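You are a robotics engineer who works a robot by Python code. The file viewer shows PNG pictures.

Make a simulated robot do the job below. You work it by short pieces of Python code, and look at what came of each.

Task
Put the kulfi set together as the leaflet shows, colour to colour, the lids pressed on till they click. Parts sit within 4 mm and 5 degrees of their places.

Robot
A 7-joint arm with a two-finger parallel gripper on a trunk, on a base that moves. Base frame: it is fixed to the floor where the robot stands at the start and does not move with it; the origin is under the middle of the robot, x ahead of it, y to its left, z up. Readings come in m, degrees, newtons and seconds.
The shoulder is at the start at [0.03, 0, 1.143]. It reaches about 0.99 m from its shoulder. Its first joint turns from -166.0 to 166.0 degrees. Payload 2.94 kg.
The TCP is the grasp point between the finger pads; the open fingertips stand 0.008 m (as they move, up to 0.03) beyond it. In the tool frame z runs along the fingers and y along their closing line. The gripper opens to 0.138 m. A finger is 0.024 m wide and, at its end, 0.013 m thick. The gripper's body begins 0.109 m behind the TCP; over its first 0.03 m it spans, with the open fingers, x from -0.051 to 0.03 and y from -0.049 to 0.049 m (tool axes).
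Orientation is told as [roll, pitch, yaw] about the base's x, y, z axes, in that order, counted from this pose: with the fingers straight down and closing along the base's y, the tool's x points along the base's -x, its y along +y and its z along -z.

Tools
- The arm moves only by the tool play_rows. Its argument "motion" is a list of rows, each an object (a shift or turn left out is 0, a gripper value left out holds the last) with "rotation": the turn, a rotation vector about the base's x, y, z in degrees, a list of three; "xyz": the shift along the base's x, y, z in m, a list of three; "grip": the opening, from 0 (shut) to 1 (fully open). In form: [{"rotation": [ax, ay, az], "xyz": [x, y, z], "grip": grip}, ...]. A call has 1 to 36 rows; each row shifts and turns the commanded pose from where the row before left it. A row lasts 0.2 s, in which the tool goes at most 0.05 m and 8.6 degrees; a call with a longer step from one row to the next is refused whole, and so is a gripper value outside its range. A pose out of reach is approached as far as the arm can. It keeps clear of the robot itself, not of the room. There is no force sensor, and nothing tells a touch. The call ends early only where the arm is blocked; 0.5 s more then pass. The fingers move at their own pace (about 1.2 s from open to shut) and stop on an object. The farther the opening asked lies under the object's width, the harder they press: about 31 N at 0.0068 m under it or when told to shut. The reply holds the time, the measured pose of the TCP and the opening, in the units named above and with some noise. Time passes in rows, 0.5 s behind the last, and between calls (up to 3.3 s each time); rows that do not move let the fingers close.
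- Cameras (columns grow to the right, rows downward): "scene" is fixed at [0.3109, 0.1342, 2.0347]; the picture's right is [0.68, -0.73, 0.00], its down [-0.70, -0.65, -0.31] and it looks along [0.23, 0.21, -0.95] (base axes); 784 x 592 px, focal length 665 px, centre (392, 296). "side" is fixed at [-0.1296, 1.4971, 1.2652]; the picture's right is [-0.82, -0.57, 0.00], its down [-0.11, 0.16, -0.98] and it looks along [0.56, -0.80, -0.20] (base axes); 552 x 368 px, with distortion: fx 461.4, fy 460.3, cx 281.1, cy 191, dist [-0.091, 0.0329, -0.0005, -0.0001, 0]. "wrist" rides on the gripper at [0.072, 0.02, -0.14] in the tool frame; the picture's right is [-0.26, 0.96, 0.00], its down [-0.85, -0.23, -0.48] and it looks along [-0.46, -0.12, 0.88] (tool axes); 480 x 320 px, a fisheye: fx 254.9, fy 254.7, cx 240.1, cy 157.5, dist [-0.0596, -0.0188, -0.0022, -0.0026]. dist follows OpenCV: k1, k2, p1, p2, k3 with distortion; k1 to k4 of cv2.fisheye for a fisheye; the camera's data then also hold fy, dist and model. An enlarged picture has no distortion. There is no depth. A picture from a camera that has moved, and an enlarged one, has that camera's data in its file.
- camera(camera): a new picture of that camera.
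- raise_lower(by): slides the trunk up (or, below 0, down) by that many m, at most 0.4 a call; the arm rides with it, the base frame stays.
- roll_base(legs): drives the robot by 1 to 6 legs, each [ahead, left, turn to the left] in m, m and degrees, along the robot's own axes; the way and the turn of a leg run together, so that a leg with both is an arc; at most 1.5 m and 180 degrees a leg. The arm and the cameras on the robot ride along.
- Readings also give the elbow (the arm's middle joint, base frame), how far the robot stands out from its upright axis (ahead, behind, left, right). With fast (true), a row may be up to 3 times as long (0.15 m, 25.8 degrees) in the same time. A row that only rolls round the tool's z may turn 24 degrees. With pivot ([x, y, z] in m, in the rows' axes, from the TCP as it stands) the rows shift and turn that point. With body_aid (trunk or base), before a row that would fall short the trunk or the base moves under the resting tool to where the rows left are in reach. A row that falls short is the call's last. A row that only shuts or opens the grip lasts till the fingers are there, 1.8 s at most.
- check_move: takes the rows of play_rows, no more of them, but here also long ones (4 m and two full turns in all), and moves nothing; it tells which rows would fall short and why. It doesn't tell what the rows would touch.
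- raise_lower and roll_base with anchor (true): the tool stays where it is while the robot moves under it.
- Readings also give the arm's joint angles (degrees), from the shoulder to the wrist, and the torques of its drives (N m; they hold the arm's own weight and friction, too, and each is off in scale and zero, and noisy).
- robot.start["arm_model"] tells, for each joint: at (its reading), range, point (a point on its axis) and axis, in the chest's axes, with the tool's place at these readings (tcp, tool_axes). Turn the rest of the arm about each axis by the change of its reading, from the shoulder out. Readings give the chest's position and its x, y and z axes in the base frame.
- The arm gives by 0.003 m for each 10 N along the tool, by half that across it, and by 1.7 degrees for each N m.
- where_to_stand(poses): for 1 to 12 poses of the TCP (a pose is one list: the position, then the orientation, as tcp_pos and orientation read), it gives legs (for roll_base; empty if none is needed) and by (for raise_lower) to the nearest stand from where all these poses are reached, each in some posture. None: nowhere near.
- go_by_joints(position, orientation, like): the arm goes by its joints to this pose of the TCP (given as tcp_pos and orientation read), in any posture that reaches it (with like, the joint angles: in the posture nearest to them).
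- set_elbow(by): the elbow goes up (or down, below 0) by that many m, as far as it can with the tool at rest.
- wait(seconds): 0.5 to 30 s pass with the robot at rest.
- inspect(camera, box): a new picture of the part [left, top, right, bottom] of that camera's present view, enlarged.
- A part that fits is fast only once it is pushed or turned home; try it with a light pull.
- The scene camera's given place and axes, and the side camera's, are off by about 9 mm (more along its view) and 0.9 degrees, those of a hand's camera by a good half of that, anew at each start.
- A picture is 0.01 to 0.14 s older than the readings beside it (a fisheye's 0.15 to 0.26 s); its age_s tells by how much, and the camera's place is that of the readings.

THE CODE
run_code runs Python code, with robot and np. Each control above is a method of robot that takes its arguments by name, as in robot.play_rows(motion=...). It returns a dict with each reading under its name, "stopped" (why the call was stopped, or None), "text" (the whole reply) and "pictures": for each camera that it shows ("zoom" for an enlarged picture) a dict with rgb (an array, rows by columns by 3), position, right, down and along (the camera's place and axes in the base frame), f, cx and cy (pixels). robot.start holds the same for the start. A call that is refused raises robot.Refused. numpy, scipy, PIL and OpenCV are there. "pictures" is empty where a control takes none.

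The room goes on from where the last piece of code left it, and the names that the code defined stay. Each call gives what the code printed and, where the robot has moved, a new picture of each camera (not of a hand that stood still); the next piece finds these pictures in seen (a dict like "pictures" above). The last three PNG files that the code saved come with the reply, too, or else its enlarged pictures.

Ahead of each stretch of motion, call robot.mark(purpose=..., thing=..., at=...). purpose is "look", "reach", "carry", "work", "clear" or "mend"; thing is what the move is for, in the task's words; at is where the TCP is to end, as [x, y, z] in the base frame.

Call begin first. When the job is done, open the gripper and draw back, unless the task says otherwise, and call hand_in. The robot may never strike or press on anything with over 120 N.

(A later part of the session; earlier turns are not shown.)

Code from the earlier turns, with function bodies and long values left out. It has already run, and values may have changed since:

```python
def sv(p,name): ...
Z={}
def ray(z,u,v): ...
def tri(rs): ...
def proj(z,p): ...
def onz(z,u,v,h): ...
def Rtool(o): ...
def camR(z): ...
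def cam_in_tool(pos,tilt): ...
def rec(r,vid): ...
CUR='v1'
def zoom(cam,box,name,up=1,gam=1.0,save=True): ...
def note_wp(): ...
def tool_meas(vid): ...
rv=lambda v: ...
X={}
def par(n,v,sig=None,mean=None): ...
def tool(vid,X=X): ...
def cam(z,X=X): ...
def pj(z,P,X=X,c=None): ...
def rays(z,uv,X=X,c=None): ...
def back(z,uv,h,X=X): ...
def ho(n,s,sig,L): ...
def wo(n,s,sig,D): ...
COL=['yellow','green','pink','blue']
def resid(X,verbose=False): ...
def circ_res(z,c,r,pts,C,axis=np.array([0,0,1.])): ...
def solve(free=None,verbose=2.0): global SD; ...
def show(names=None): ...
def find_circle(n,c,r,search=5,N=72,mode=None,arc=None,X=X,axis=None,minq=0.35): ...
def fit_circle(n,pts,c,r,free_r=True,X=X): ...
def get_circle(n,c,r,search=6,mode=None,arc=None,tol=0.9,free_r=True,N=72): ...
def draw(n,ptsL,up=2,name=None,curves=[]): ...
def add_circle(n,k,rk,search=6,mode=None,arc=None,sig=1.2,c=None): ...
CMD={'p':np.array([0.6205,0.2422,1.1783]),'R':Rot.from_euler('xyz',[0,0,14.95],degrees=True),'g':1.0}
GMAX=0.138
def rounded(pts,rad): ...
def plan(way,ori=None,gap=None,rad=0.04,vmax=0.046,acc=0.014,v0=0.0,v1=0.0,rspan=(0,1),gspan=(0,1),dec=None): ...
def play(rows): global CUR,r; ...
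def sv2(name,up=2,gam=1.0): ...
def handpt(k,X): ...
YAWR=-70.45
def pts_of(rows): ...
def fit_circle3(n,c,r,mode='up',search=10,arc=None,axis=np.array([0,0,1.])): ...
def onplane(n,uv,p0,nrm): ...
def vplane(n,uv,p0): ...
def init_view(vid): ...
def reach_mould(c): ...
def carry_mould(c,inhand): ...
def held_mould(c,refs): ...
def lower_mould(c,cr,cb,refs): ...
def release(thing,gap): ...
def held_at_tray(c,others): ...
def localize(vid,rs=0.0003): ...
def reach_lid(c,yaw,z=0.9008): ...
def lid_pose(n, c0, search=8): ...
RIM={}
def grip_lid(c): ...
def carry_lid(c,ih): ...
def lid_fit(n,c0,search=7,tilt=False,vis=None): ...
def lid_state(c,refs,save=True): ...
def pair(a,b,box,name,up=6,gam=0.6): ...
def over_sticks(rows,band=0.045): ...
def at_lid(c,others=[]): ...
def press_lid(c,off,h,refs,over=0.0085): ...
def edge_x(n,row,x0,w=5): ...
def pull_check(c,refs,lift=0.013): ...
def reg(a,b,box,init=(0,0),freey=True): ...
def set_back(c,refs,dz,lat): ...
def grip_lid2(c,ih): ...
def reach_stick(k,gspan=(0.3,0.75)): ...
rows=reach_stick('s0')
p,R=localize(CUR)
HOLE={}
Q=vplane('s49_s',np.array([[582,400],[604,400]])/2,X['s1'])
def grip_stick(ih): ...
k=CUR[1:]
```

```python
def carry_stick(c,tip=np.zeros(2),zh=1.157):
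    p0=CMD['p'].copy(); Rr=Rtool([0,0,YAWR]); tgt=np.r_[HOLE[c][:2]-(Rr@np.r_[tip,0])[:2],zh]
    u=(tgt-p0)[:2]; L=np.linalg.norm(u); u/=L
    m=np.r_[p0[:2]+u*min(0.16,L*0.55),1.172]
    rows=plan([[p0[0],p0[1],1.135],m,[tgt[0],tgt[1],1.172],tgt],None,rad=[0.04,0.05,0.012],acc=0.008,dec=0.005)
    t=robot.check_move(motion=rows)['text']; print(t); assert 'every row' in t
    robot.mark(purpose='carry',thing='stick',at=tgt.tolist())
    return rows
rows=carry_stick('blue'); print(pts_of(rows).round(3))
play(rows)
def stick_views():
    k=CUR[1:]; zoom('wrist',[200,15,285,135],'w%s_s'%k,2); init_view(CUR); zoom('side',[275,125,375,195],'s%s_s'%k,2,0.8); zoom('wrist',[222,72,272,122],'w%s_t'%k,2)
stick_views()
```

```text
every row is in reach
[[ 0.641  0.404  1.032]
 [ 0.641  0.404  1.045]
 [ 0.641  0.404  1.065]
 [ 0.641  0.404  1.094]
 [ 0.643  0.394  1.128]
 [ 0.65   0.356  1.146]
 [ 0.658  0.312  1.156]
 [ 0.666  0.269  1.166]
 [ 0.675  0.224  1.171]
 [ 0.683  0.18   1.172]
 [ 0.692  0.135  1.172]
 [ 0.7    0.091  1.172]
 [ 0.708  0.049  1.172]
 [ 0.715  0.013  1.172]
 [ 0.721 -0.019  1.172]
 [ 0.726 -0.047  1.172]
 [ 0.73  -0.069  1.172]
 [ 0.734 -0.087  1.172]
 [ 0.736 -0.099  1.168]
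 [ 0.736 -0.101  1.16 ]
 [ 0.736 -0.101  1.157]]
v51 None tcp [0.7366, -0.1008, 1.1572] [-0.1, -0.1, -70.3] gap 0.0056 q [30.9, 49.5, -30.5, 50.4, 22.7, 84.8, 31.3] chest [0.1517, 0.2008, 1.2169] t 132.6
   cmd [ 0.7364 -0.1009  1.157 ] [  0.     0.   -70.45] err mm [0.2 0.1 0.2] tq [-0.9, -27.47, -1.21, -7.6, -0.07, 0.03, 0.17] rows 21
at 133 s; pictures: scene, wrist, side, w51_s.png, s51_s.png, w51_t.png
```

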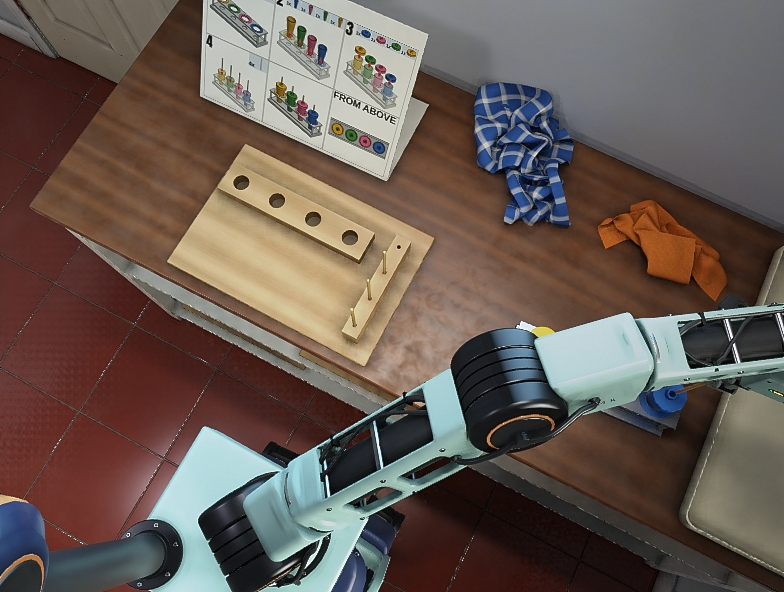

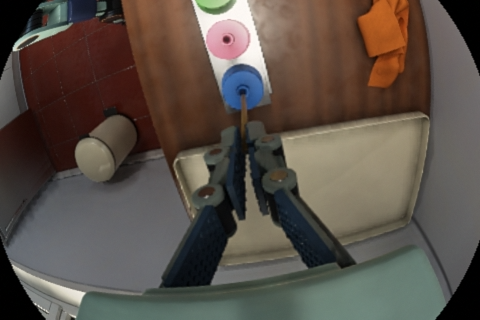

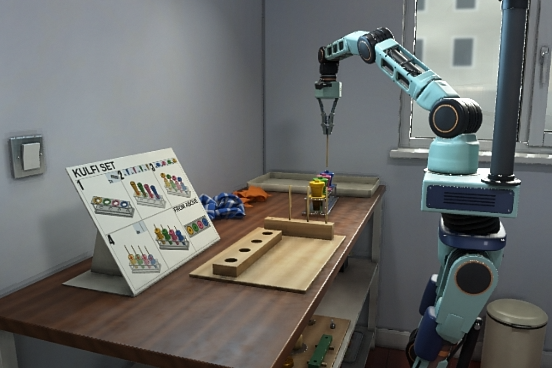

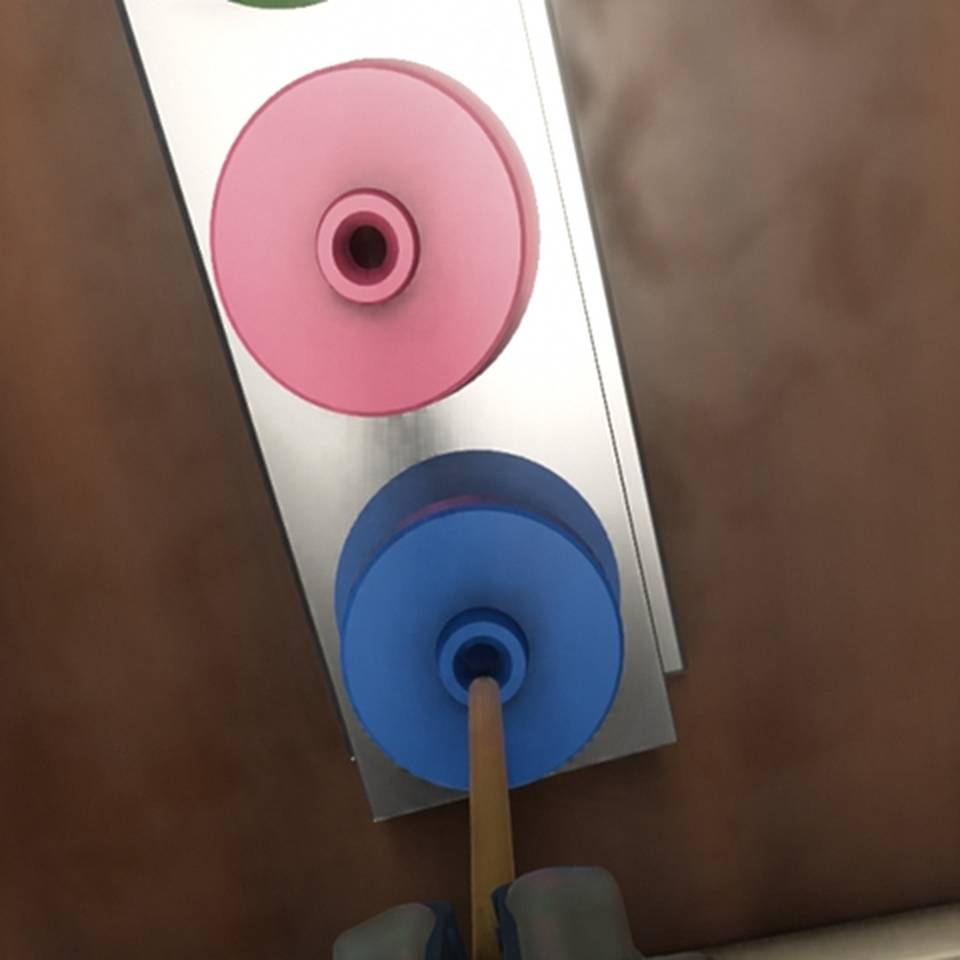

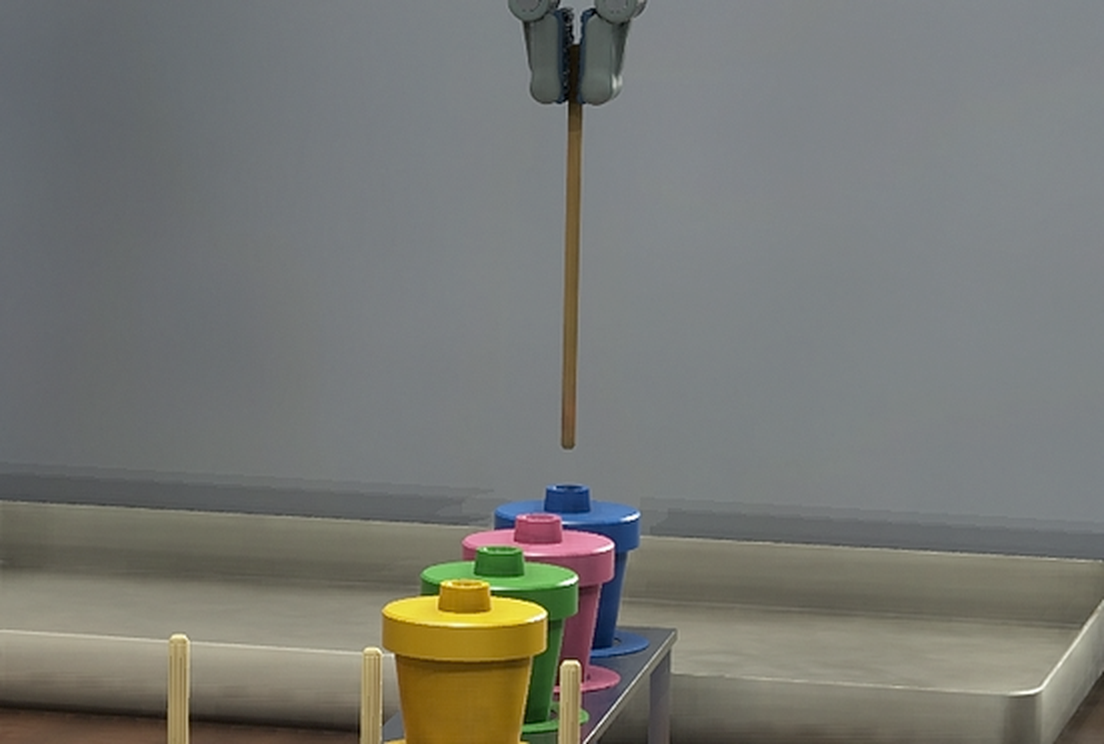

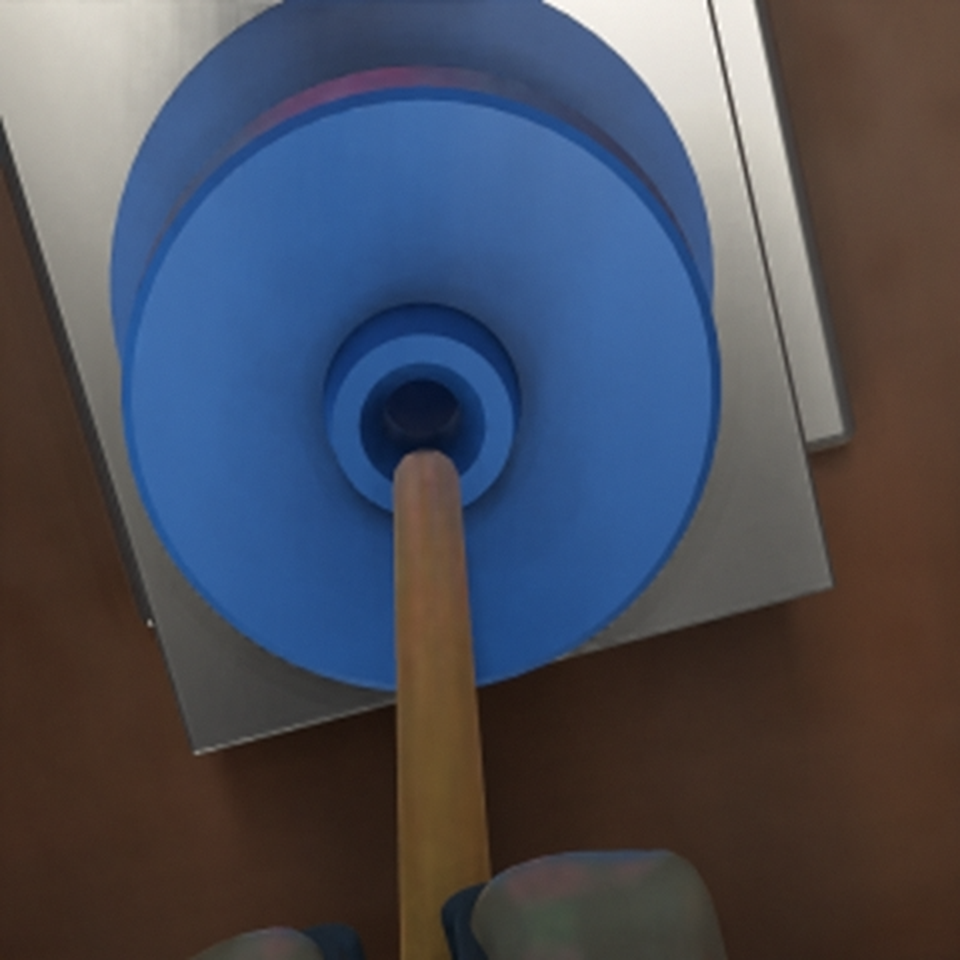

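```python
def stick_off(c,tip_side,boss_side,tip_w,fun_w,extra=[]):
    k=CUR[1:]
    wo('w%s_t'%k,2,1.0,{'b_'+c:fun_w})
    for o in extra: add_circle('w%s_s'%k,'b_'+o,'Rfun',9,'up',sig=2.0)
    p,R=localize(CUR,0.0001)
    S=vplane('s%s_s'%k,np.array([tip_side,boss_side])/2,HOLE[c]); dz=S[0,2]-S[1,2]; lat=(S[0]-S[1])@np.array(Z['s%s_s'%k]['right'])
    T=back(Z['w%s_t'%k],np.array([tip_w])/2,HOLE[c][2]+dz+0.0015)[0]; F=back(Z['w%s_t'%k],np.array([fun_w])/2,HOLE[c][2])[0]
    off=(T-F)[:2]; print('tip above boss',round(dz*1000,1),'side lateral',round(lat*1000,2),'wrist offset',(off*1000).round(2),'-> along side right',round(off@np.array(Z['s%s_s'%k]['right'])[:2]*1000,2),'tip in hand',(R.T@(T-p)).round(4))
    return off,dz
off,dz=stick_off('blue',(567.5,449),(567.5,489),(427,481),(422.5,423),['pink'])
```

```text
w51_s b_pink 72 d [0.4 0.4] r 5.51 rms 0.04
v51 tool [ 0.7363 -0.1008  1.1574] [ -0.1   -0.13 -70.42] corr [-0.3 -0.4  0.7] [-0.03  0.02  0.  ] dr [0.02] vs cmd [-0.1  0.1  0.4] cost 2.7
tip above boss 15.1 side lateral -0.29 wrist offset [ 0.23 -0.81] -> along side right 0.27 tip in hand [-0.0003  0.0004  0.1565]
at 133 s; pictures: none, as the robot has not moved
```

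```python
d=np.r_[-off*0.9,0]; tgt=CMD['p']+d-[0,0,dz+0.015]
rows=plan([CMD['p']+d-[0,0,0.006],tgt],vmax=0.007,acc=0.004,dec=0.003,rad=0.002)
robot.mark(purpose='carry',thing='stick',at=tgt.tolist())
play(rows); k=CUR[1:]; init_view(CUR); zoom('side',[275,125,375,195],'s%s_s'%k,2,0.8); zoom('wrist',[215,65,280,130],'w%s_t'%k,2);
```

```text
v52 None tcp [0.7357, -0.1018, 1.1273] [-0.1, -0.1, -70.3] gap 0.0056 q [30.2, 50.1, -30.1, 54.5, 22.8, 80.3, 30.6] chest [0.1516, 0.2008, 1.2169] t 134.3
   cmd [ 0.7362 -0.1001  1.1269] [  0.     0.   -70.45] err mm [-0.5 -1.7  0.4] tq [-0.5, -27.48, -1.11, -7.66, 0.05, 0.06, 0.15] rows 7
at 134 s; pictures: scene, wrist, side, s52_s.png, w52_t.png
```

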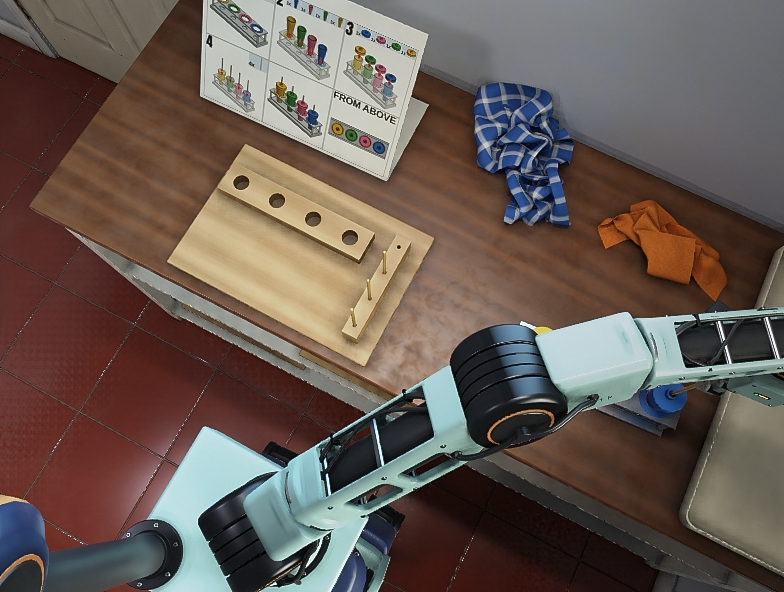

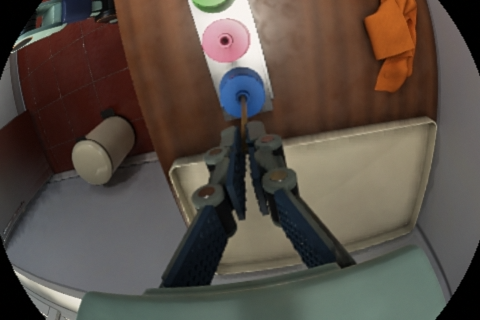

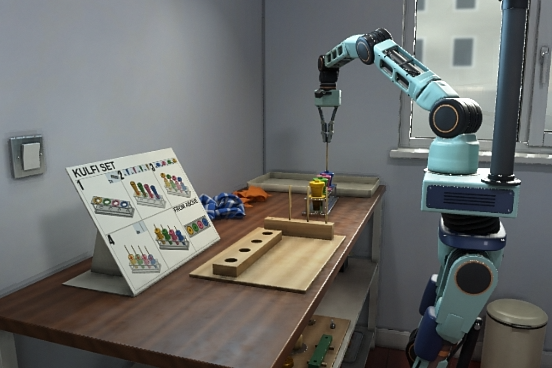

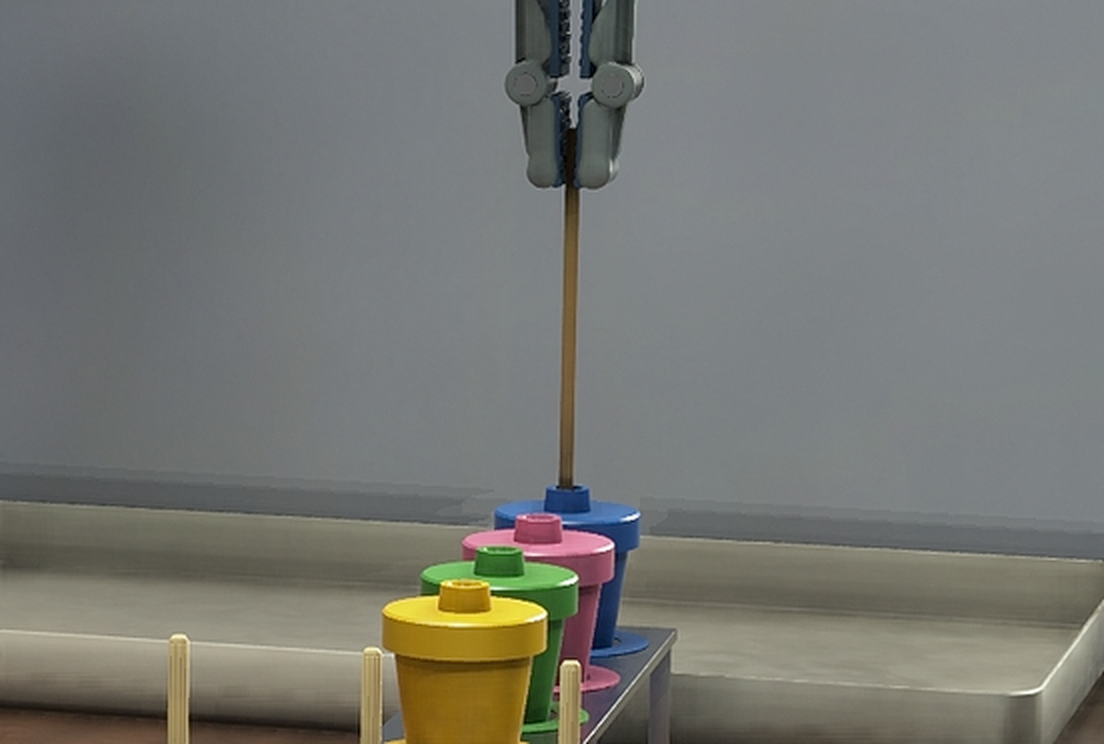

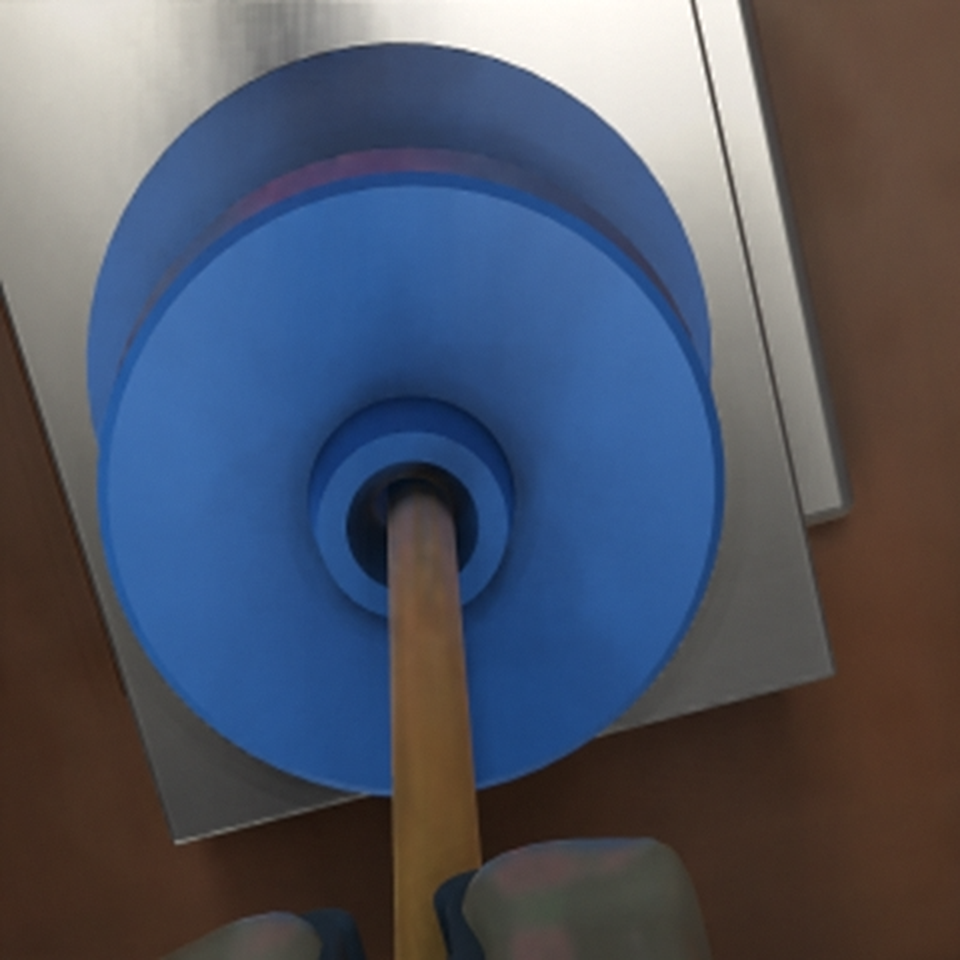

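```python
d=np.array([-0.0008,0.0001,0]); tgt=CMD['p']+d; tgt[2]=1.030
rows=plan([CMD['p']+d-[0,0,0.01],tgt],vmax=0.018,acc=0.006,dec=0.0025,rad=0.003)
robot.mark(purpose='carry',thing='stick',at=tgt.tolist())
play(rows)
def stick_down_views():
    k=CUR[1:]; init_view(CUR); zoom('side',[275,145,367,221],'s%s_s'%k,2,0.8); zoom('wrist',[170,10,310,180],'w%s_s'%k,2)
stick_down_views()
```

```text
v53 None tcp [0.7361, -0.1012, 1.0346] [0.0, -0.2, -70.3] gap 0.0056 q [29.0, 54.6, -29.8, 62.4, 25.6, 68.9, 28.2] chest [0.1503, 0.2012, 1.217] t 136.7
   cmd [ 0.7354 -0.1     1.03  ] [  0.     0.   -70.45] err mm [ 0.7 -1.2  4.6] tq [-0.16, -21.11, -0.58, -5.26, 0.09, -0.16, 0.14] rows 11
at 137 s; pictures: scene, wrist, side, s53_s.png, w53_s.png
```

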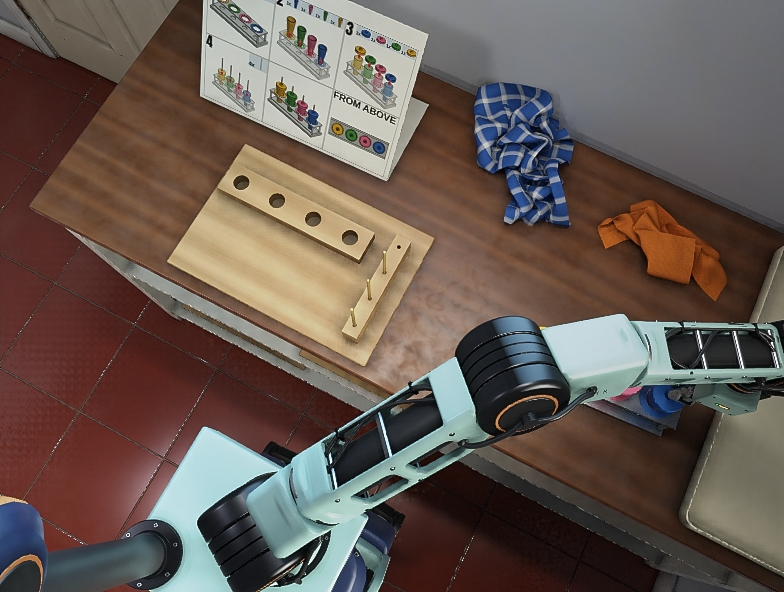

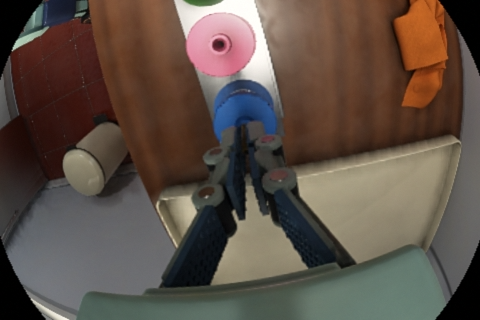

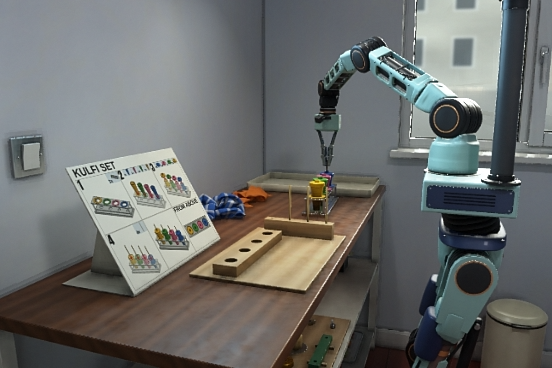

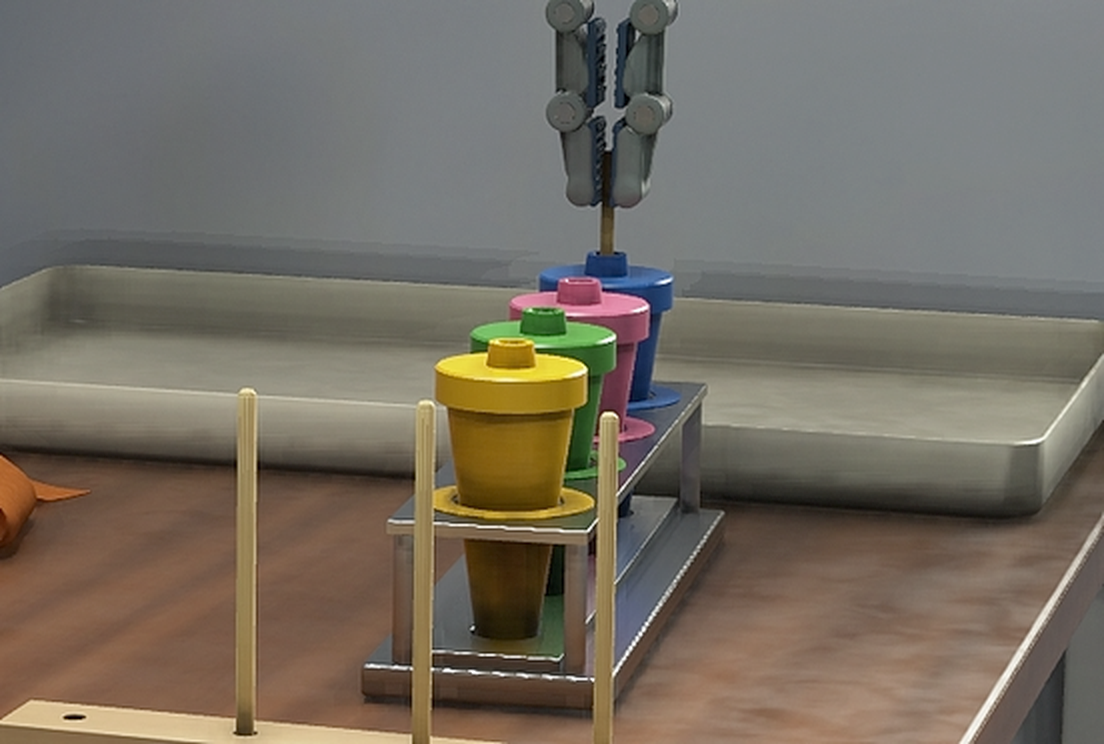

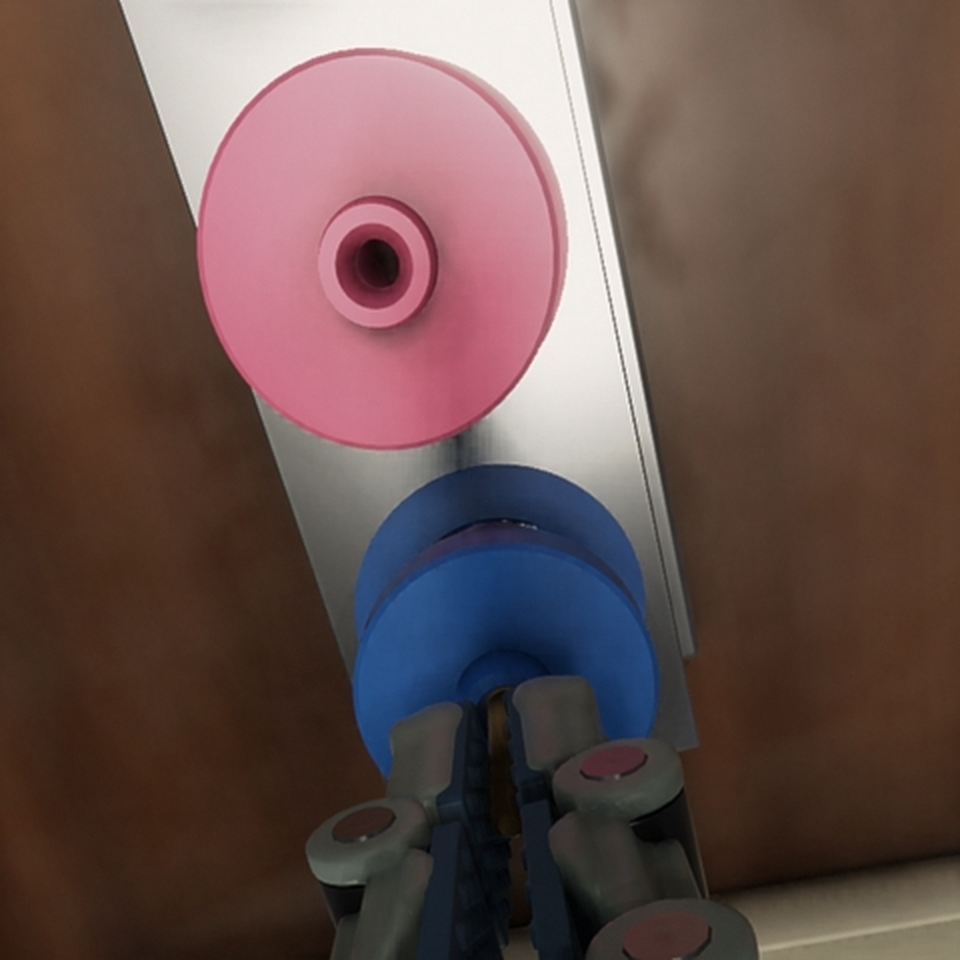

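```python
print(vplane('s53_s',np.array([[608,152],[607,256]])/2,HOLE['blue']))
z=zoom('scene',[255,70,335,145],'sc_leaf2',1)
```

```text
[[ 0.7365721  -0.10076321  1.02606072]
 [ 0.73621123 -0.10095981  0.98378358]]
at 137 s; pictures: sc_leaf2.png
```

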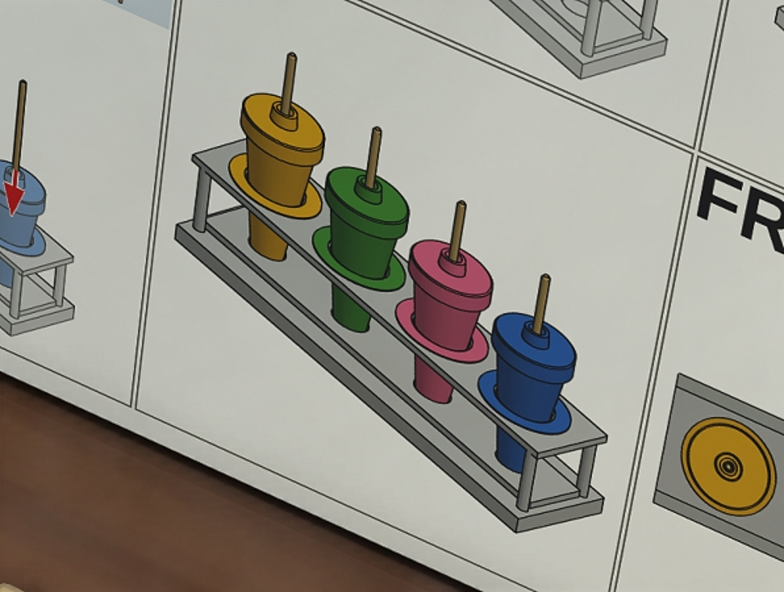

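```python
def release_stick(ease):
    robot.mark(purpose='clear',thing='stick',at=(CMD['p']+[0,0,ease]).tolist())
    play([{'xyz':[0,0,ease]},{'grip':0.024/GMAX}])
release_stick(0.0035)
CMD['p']=CMD['p']+np.array([0.0006,-0.0004,0.0])
play(reach_stick('s1'))
def at_stick_views():
    k=CUR[1:]; zoom('wrist',[185,50,305,190],'w%s_s'%k,2); init_view(CUR); zoom('side',[268,160,360,226],'s%s_s'%k,2,0.8)
    zoom('scene',[505,315,705,430],'c%s_rack'%k)
at_stick_views()
```

```text
v54 None tcp [0.736, -0.1012, 1.0348] [-0.1, 0.1, -70.4] gap 0.0242 q [29.1, 54.6, -29.7, 62.2, 25.5, 69.3, 28.2] chest [0.1504, 0.2007, 1.2174] t 137.8
   cmd [ 0.7354 -0.1     1.0335] [  0.     0.   -70.45] err mm [ 0.6 -1.2  1.3] tq [-0.53, -27.36, -1.59, -7.66, 0.0, 0.15, 0.2] rows 2
every row is in reach
v55 None tcp [0.5889, 0.3893, 1.0271] [-0.2, 0.1, -70.4] gap 0.0242 q [-31.1, 27.4, -27.2, 111.6, 17.4, 45.1, 79.3] chest [0.151, 0.2011, 1.2189] t 141.7
   cmd [0.5888 0.3896 1.0266] [  0.     0.   -70.45] err mm [ 0.1 -0.3  0.5] tq [-0.3, -18.52, -0.41, -6.25, 0.04, 0.01, 0.14] rows 18
at 142 s; pictures: scene, wrist, side, w55_s.png, s55_s.png, c55_rack.png
```

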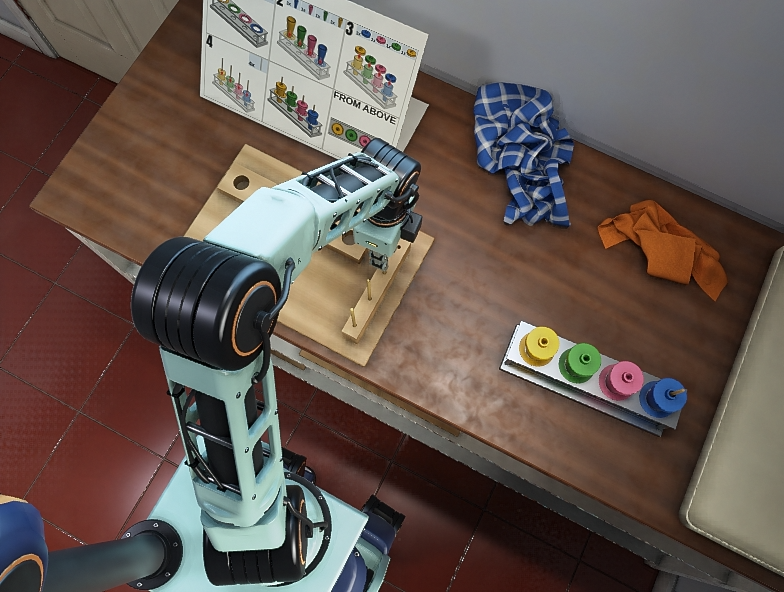

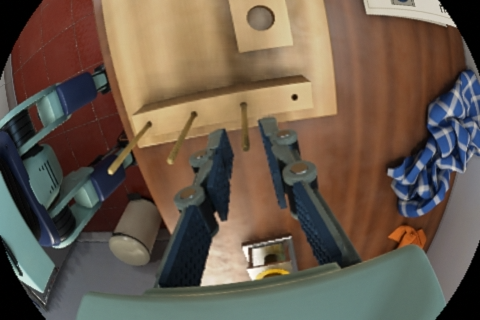

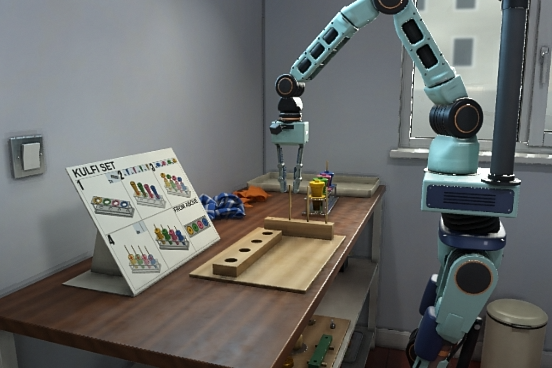

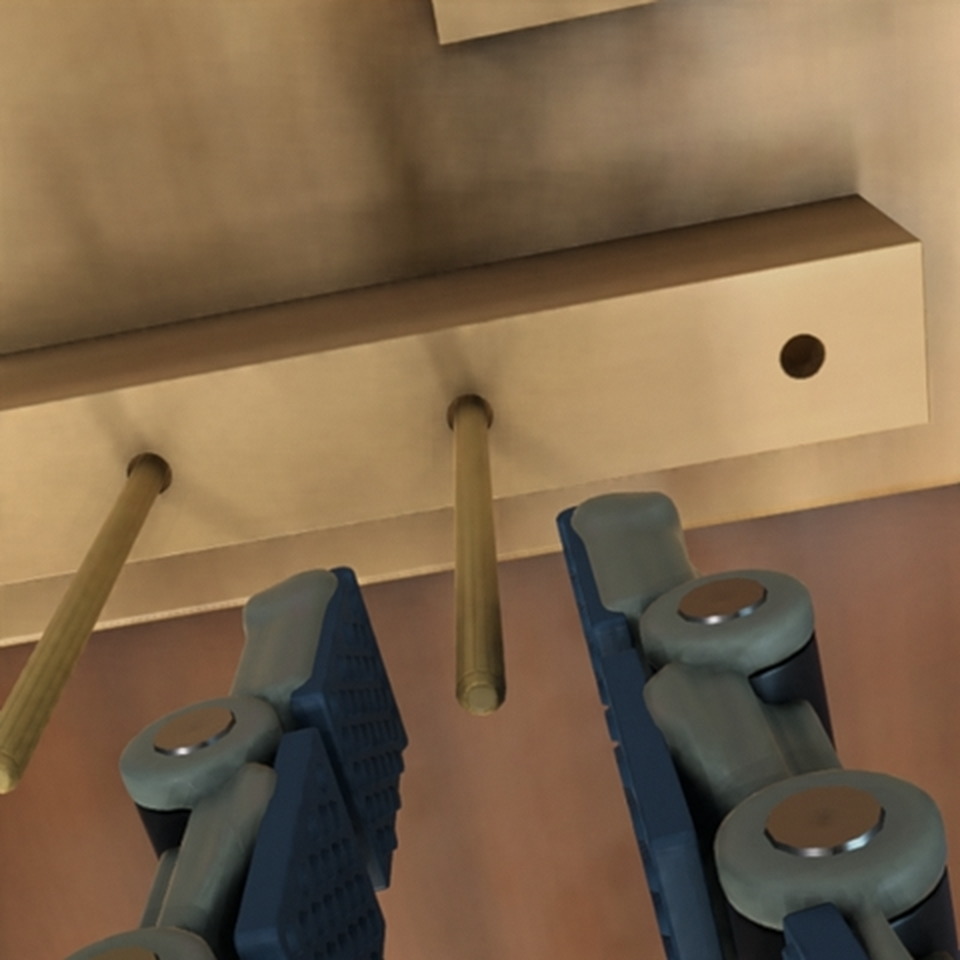

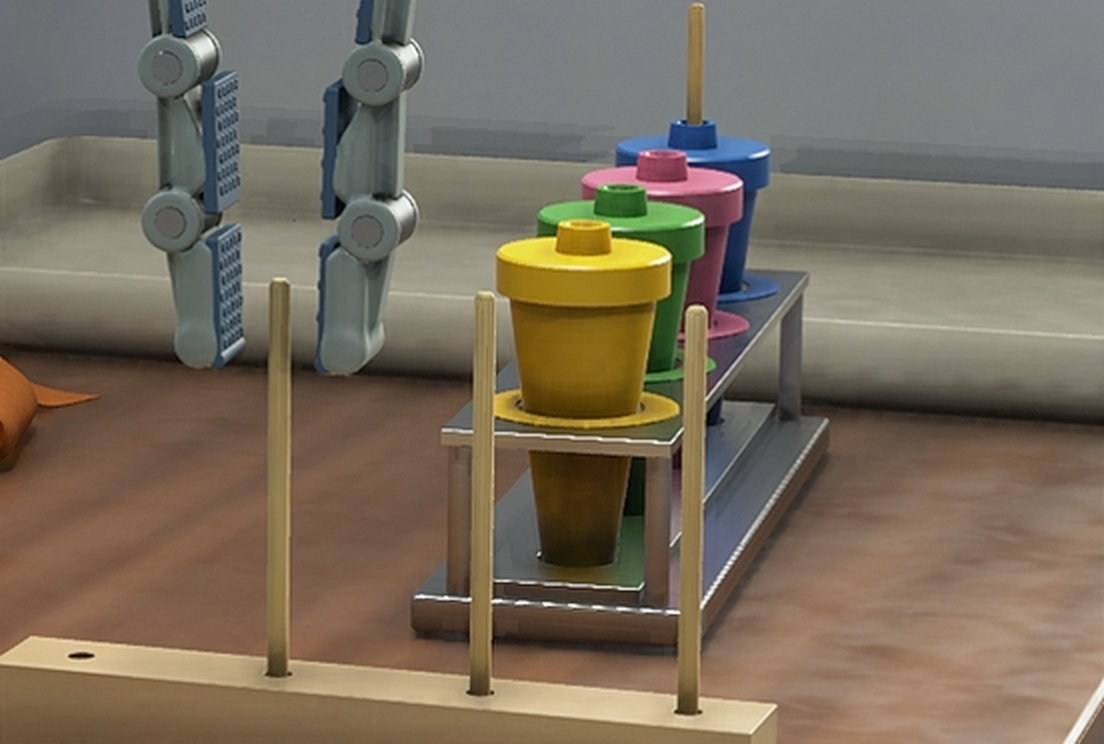

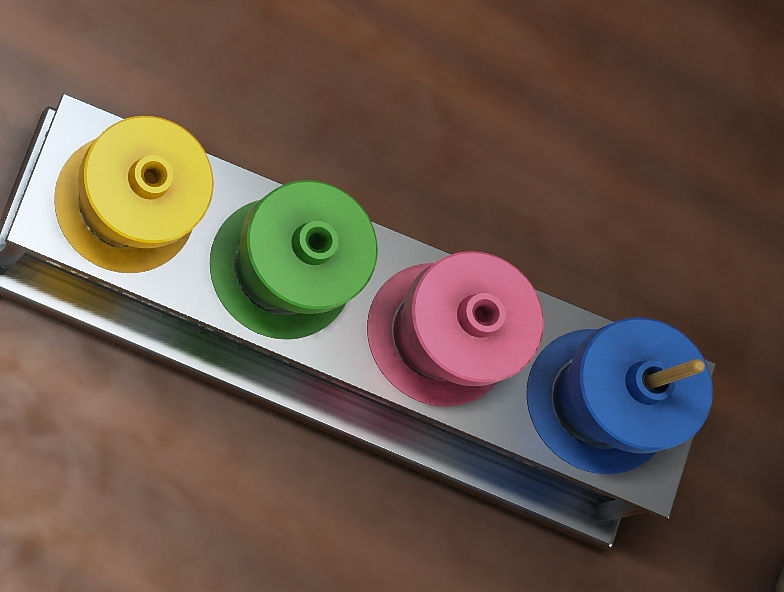

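```python
def tri2(L): 
    T,e=tri([(lambda o,d:(o,d[0]))(*rays(Z[n],np.array([uv])/s)) for n,uv,s in L]); return T,e
T,e=tri2([('s55_s',(697,4),2),('c55_rack',(698,366),1)]); print('blue stick top',T.round(4),np.round(e,4),'vs ring',((T-X['r_blue'])*1000).round(1))
wo('w55_s',2,1.0,{'s1':(481,697),'h1':(470,414),'h2':(149,473),'h0':(802,357)})
p,R=localize(CUR); ih=R.T@(X['s1']-p); print('stick top in hand',ih.round(4))
def close_stick():
    robot.mark(purpose='reach',thing='stick',at=CMD['p'].tolist())
    r=play([{'grip':0.0}]); assert 0.002<r['finger_gap']<0.008
if abs(ih[1])>0.0008: grip_stick([0,ih[1]])
else: close_stick()
play(carry_stick('pink',np.array([ih[0],0]),1.157))
stick_views()
```

```text
blue stick top [ 0.7353 -0.1003  1.0268] [0.0003 0.0003] vs ring [ -0.5   0.9 100.5]
v55 tool [0.5891 0.3891 1.0281] [ -0.22   0.13 -70.35] corr [ 0.2 -0.6  0.9] [0.01 0.03 0.02] dr [] vs cmd [ 0.2 -0.5  1.5] cost 3.0
stick top in hand [ 0.0006 -0.      0.0096]
v56 None tcp [0.5889, 0.3892, 1.0272] [-0.1, 0.1, -70.4] gap 0.0058 q [-31.1, 27.4, -27.2, 111.6, 17.5, 45.1, 79.3] chest [0.151, 0.201, 1.2189] t 142.5
   cmd [0.5888 0.3896 1.0266] [  0.     0.   -70.45] err mm [ 0.1 -0.4  0.6] tq [-0.64, -17.63, -0.48, -6.53, -0.02, 0.13, 0.2] rows 1
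every row is in reach
v57 None tcp [0.7113, -0.0338, 1.1567] [-0.1, 0.1, -70.3] gap 0.0058 q [18.5, 40.0, -36.3, 69.8, 22.9, 77.4, 32.0] chest [0.1511, 0.201, 1.2184] t 146.8
   cmd [ 0.7114 -0.0339  1.157 ] [  0.     0.   -70.45] err mm [-0.1  0.1 -0.3] tq [-0.51, -23.68, -1.63, -7.58, 0.03, 0.04, 0.19] rows 20
at 147 s; pictures: scene, wrist, side, w57_s.png, s57_s.png, w57_t.png
```

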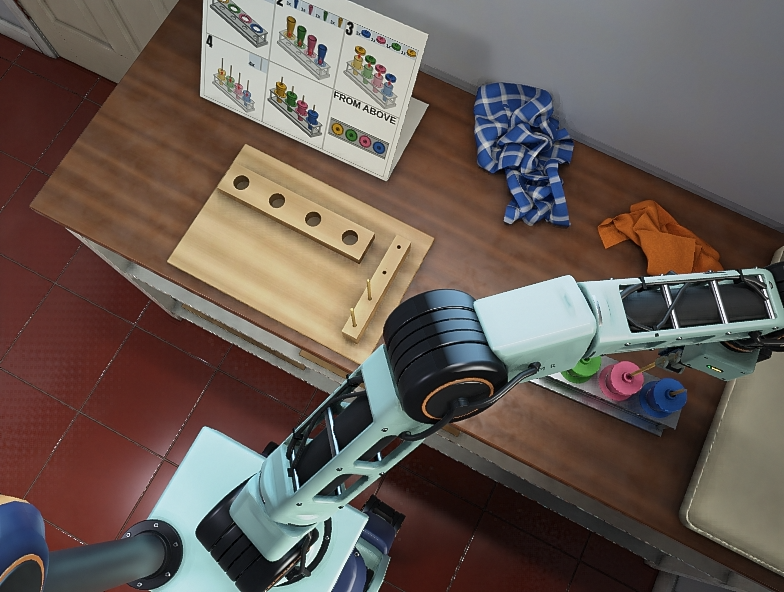

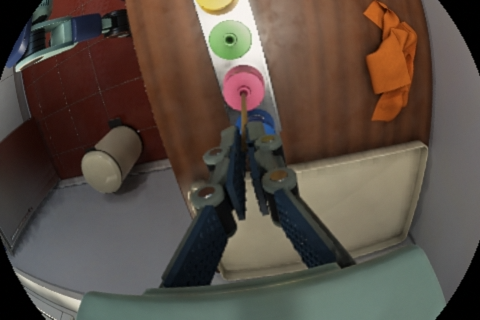

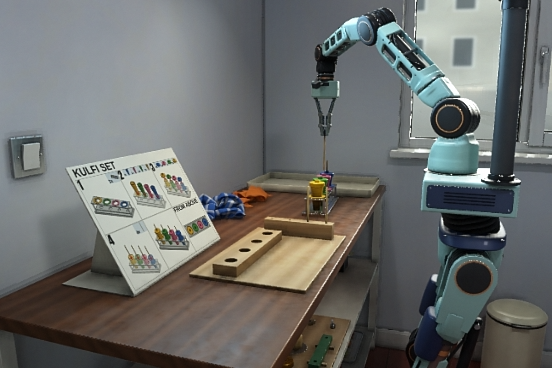

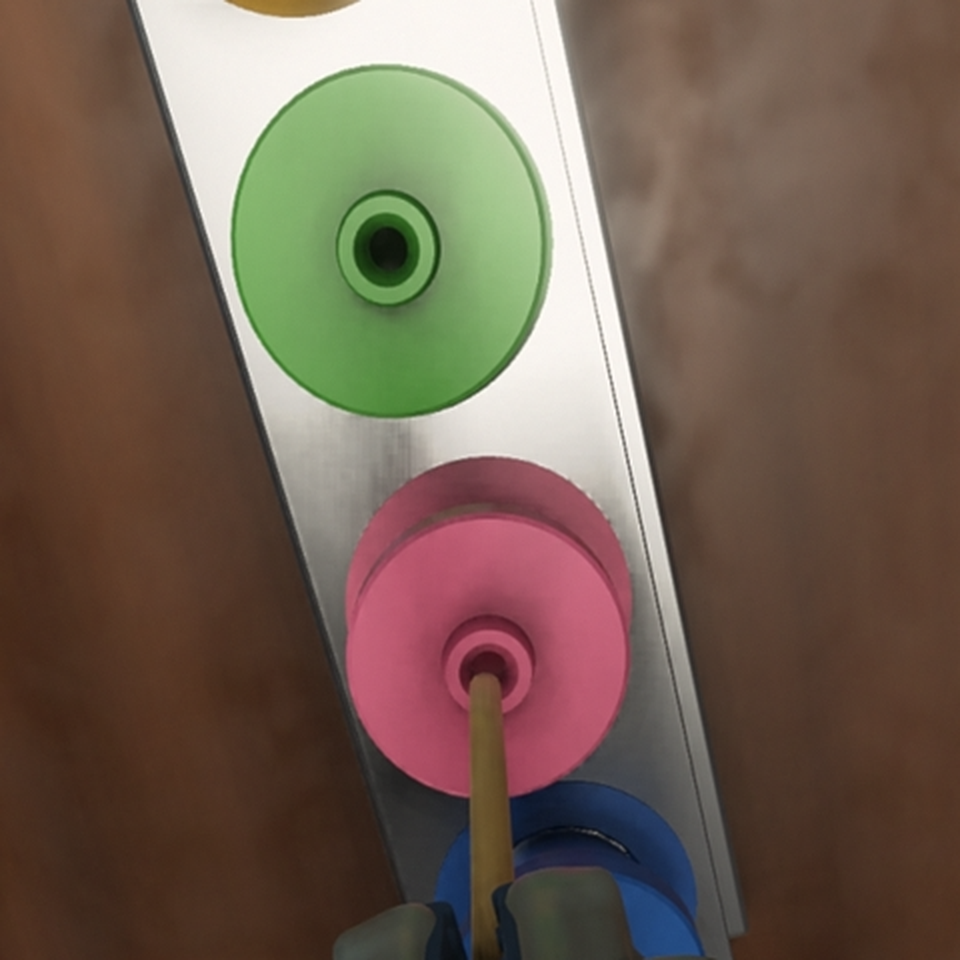

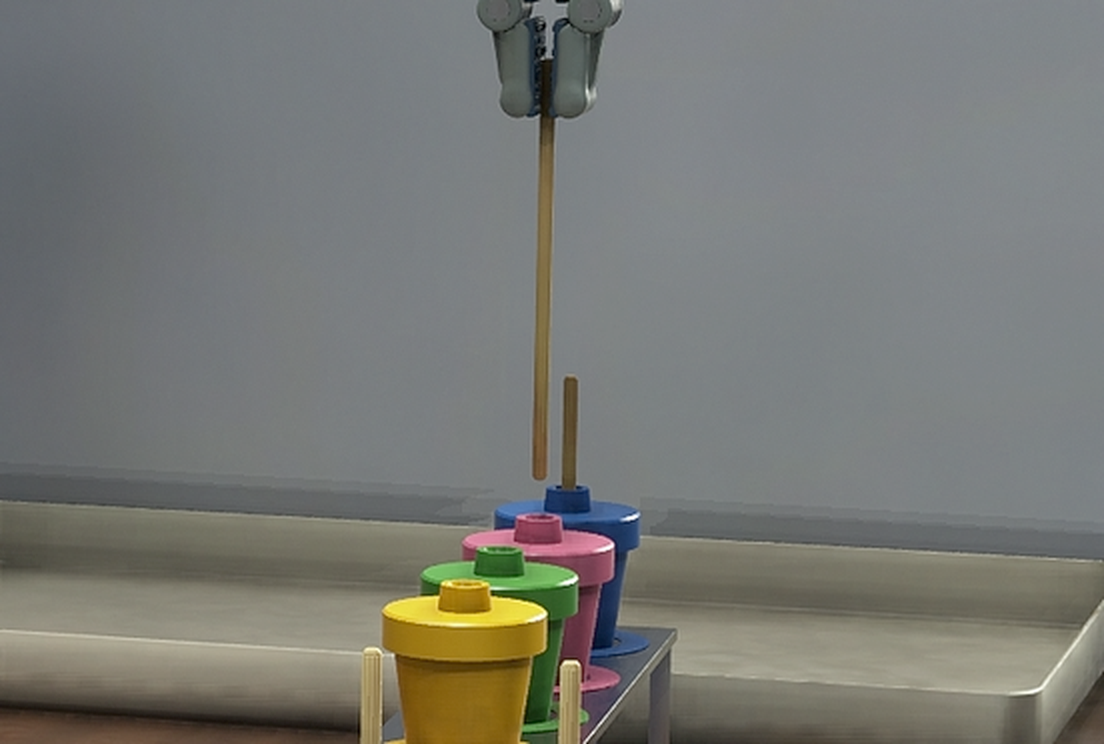

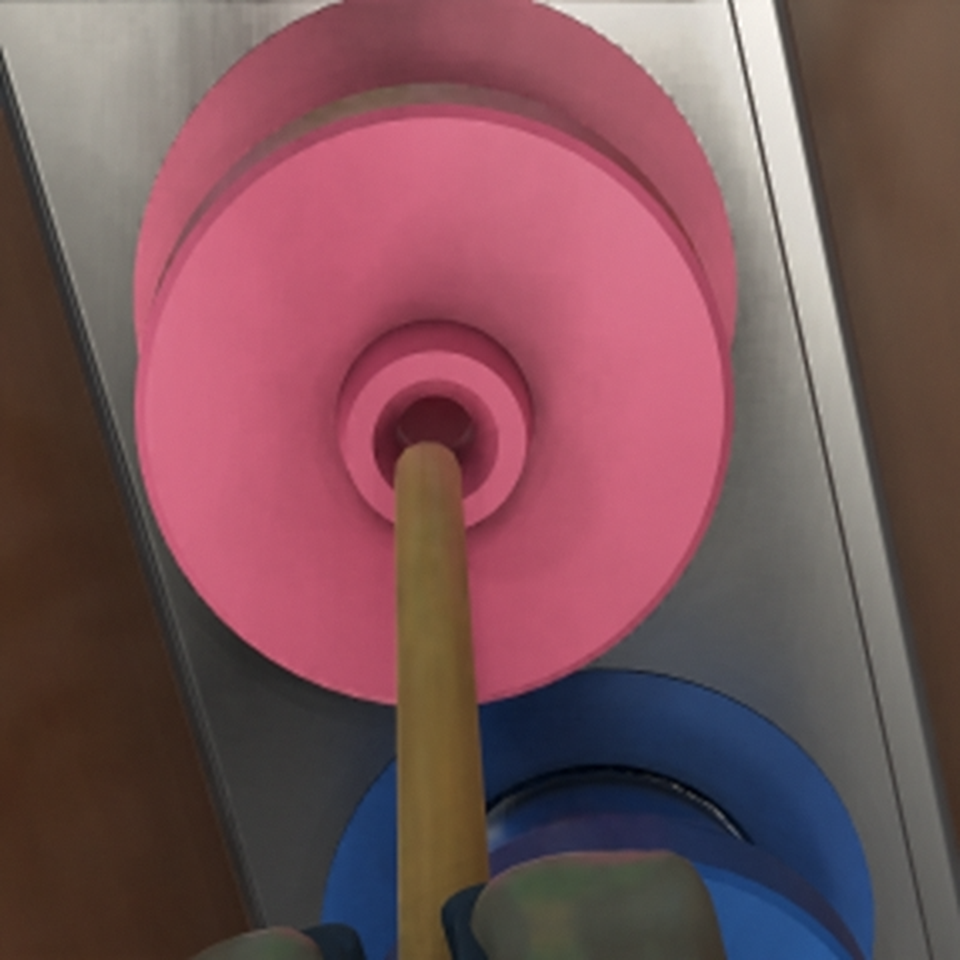

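```python
off,dz=stick_off('pink',(539.5,480),(538.5,518),(428,472),(436,441),['green'])
def insert_stick(c,off,dz,press=0.003):
    assert np.linalg.norm(off)<0.003
    d=np.r_[-off*0.9,0]; top=CMD['p']+d; zb=CMD['p'][2]-dz-(0.9843-0.8762)-press
    save=dict(CMD)
    r1=plan([top-[0,0,0.005],top-[0,0,dz+0.010]],vmax=0.007,acc=0.004,rad=0.002,v1=0.007)
    CMD['p']=top-[0,0,dz+0.010]
    r2=plan([np.r_[top[:2],zb]],vmax=0.018,acc=0.006,dec=0.0025,v0=0.007)
    CMD.update(save)
    robot.mark(purpose='carry',thing='stick',at=[top[0],top[1],zb])
    play(r1+r2); stick_down_views()
insert_stick('pink',off,dz)
```

```text
w57_s b_green 72 d [ 0.7 -0.2] r 5.53 rms 0.03
v57 tool [ 0.7102 -0.0325  1.1573] [ -0.15   0.1  -70.37] corr [-0.5  0.1  0.4] [ 0.01  0.04 -0.01] dr [0.02] vs cmd [-1.2  1.4  0.3] cost 1.5
tip above boss 13.8 side lateral 0.11 wrist offset [-0.99  1.07] -> along side right 0.2 tip in hand [1.000e-04 6.000e-04 1.577e-01]
v58 None tcp [0.7114, -0.0346, 1.0346] [0.1, 0.2, -70.5] gap 0.0058 q [18.7, 47.3, -34.1, 78.7, 27.7, 62.5, 28.2] chest [0.1505, 0.2012, 1.2192] t 150.1
   cmd [ 0.7123 -0.0349  1.0321] [  0.     0.   -70.45] err mm [-0.9  0.3  2.5] tq [-0.55, -20.67, -1.21, -5.19, 0.04, -0.16, 0.16] rows 15
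at 150 s; pictures: scene, wrist, side, s58_s.png, w58_s.png
```

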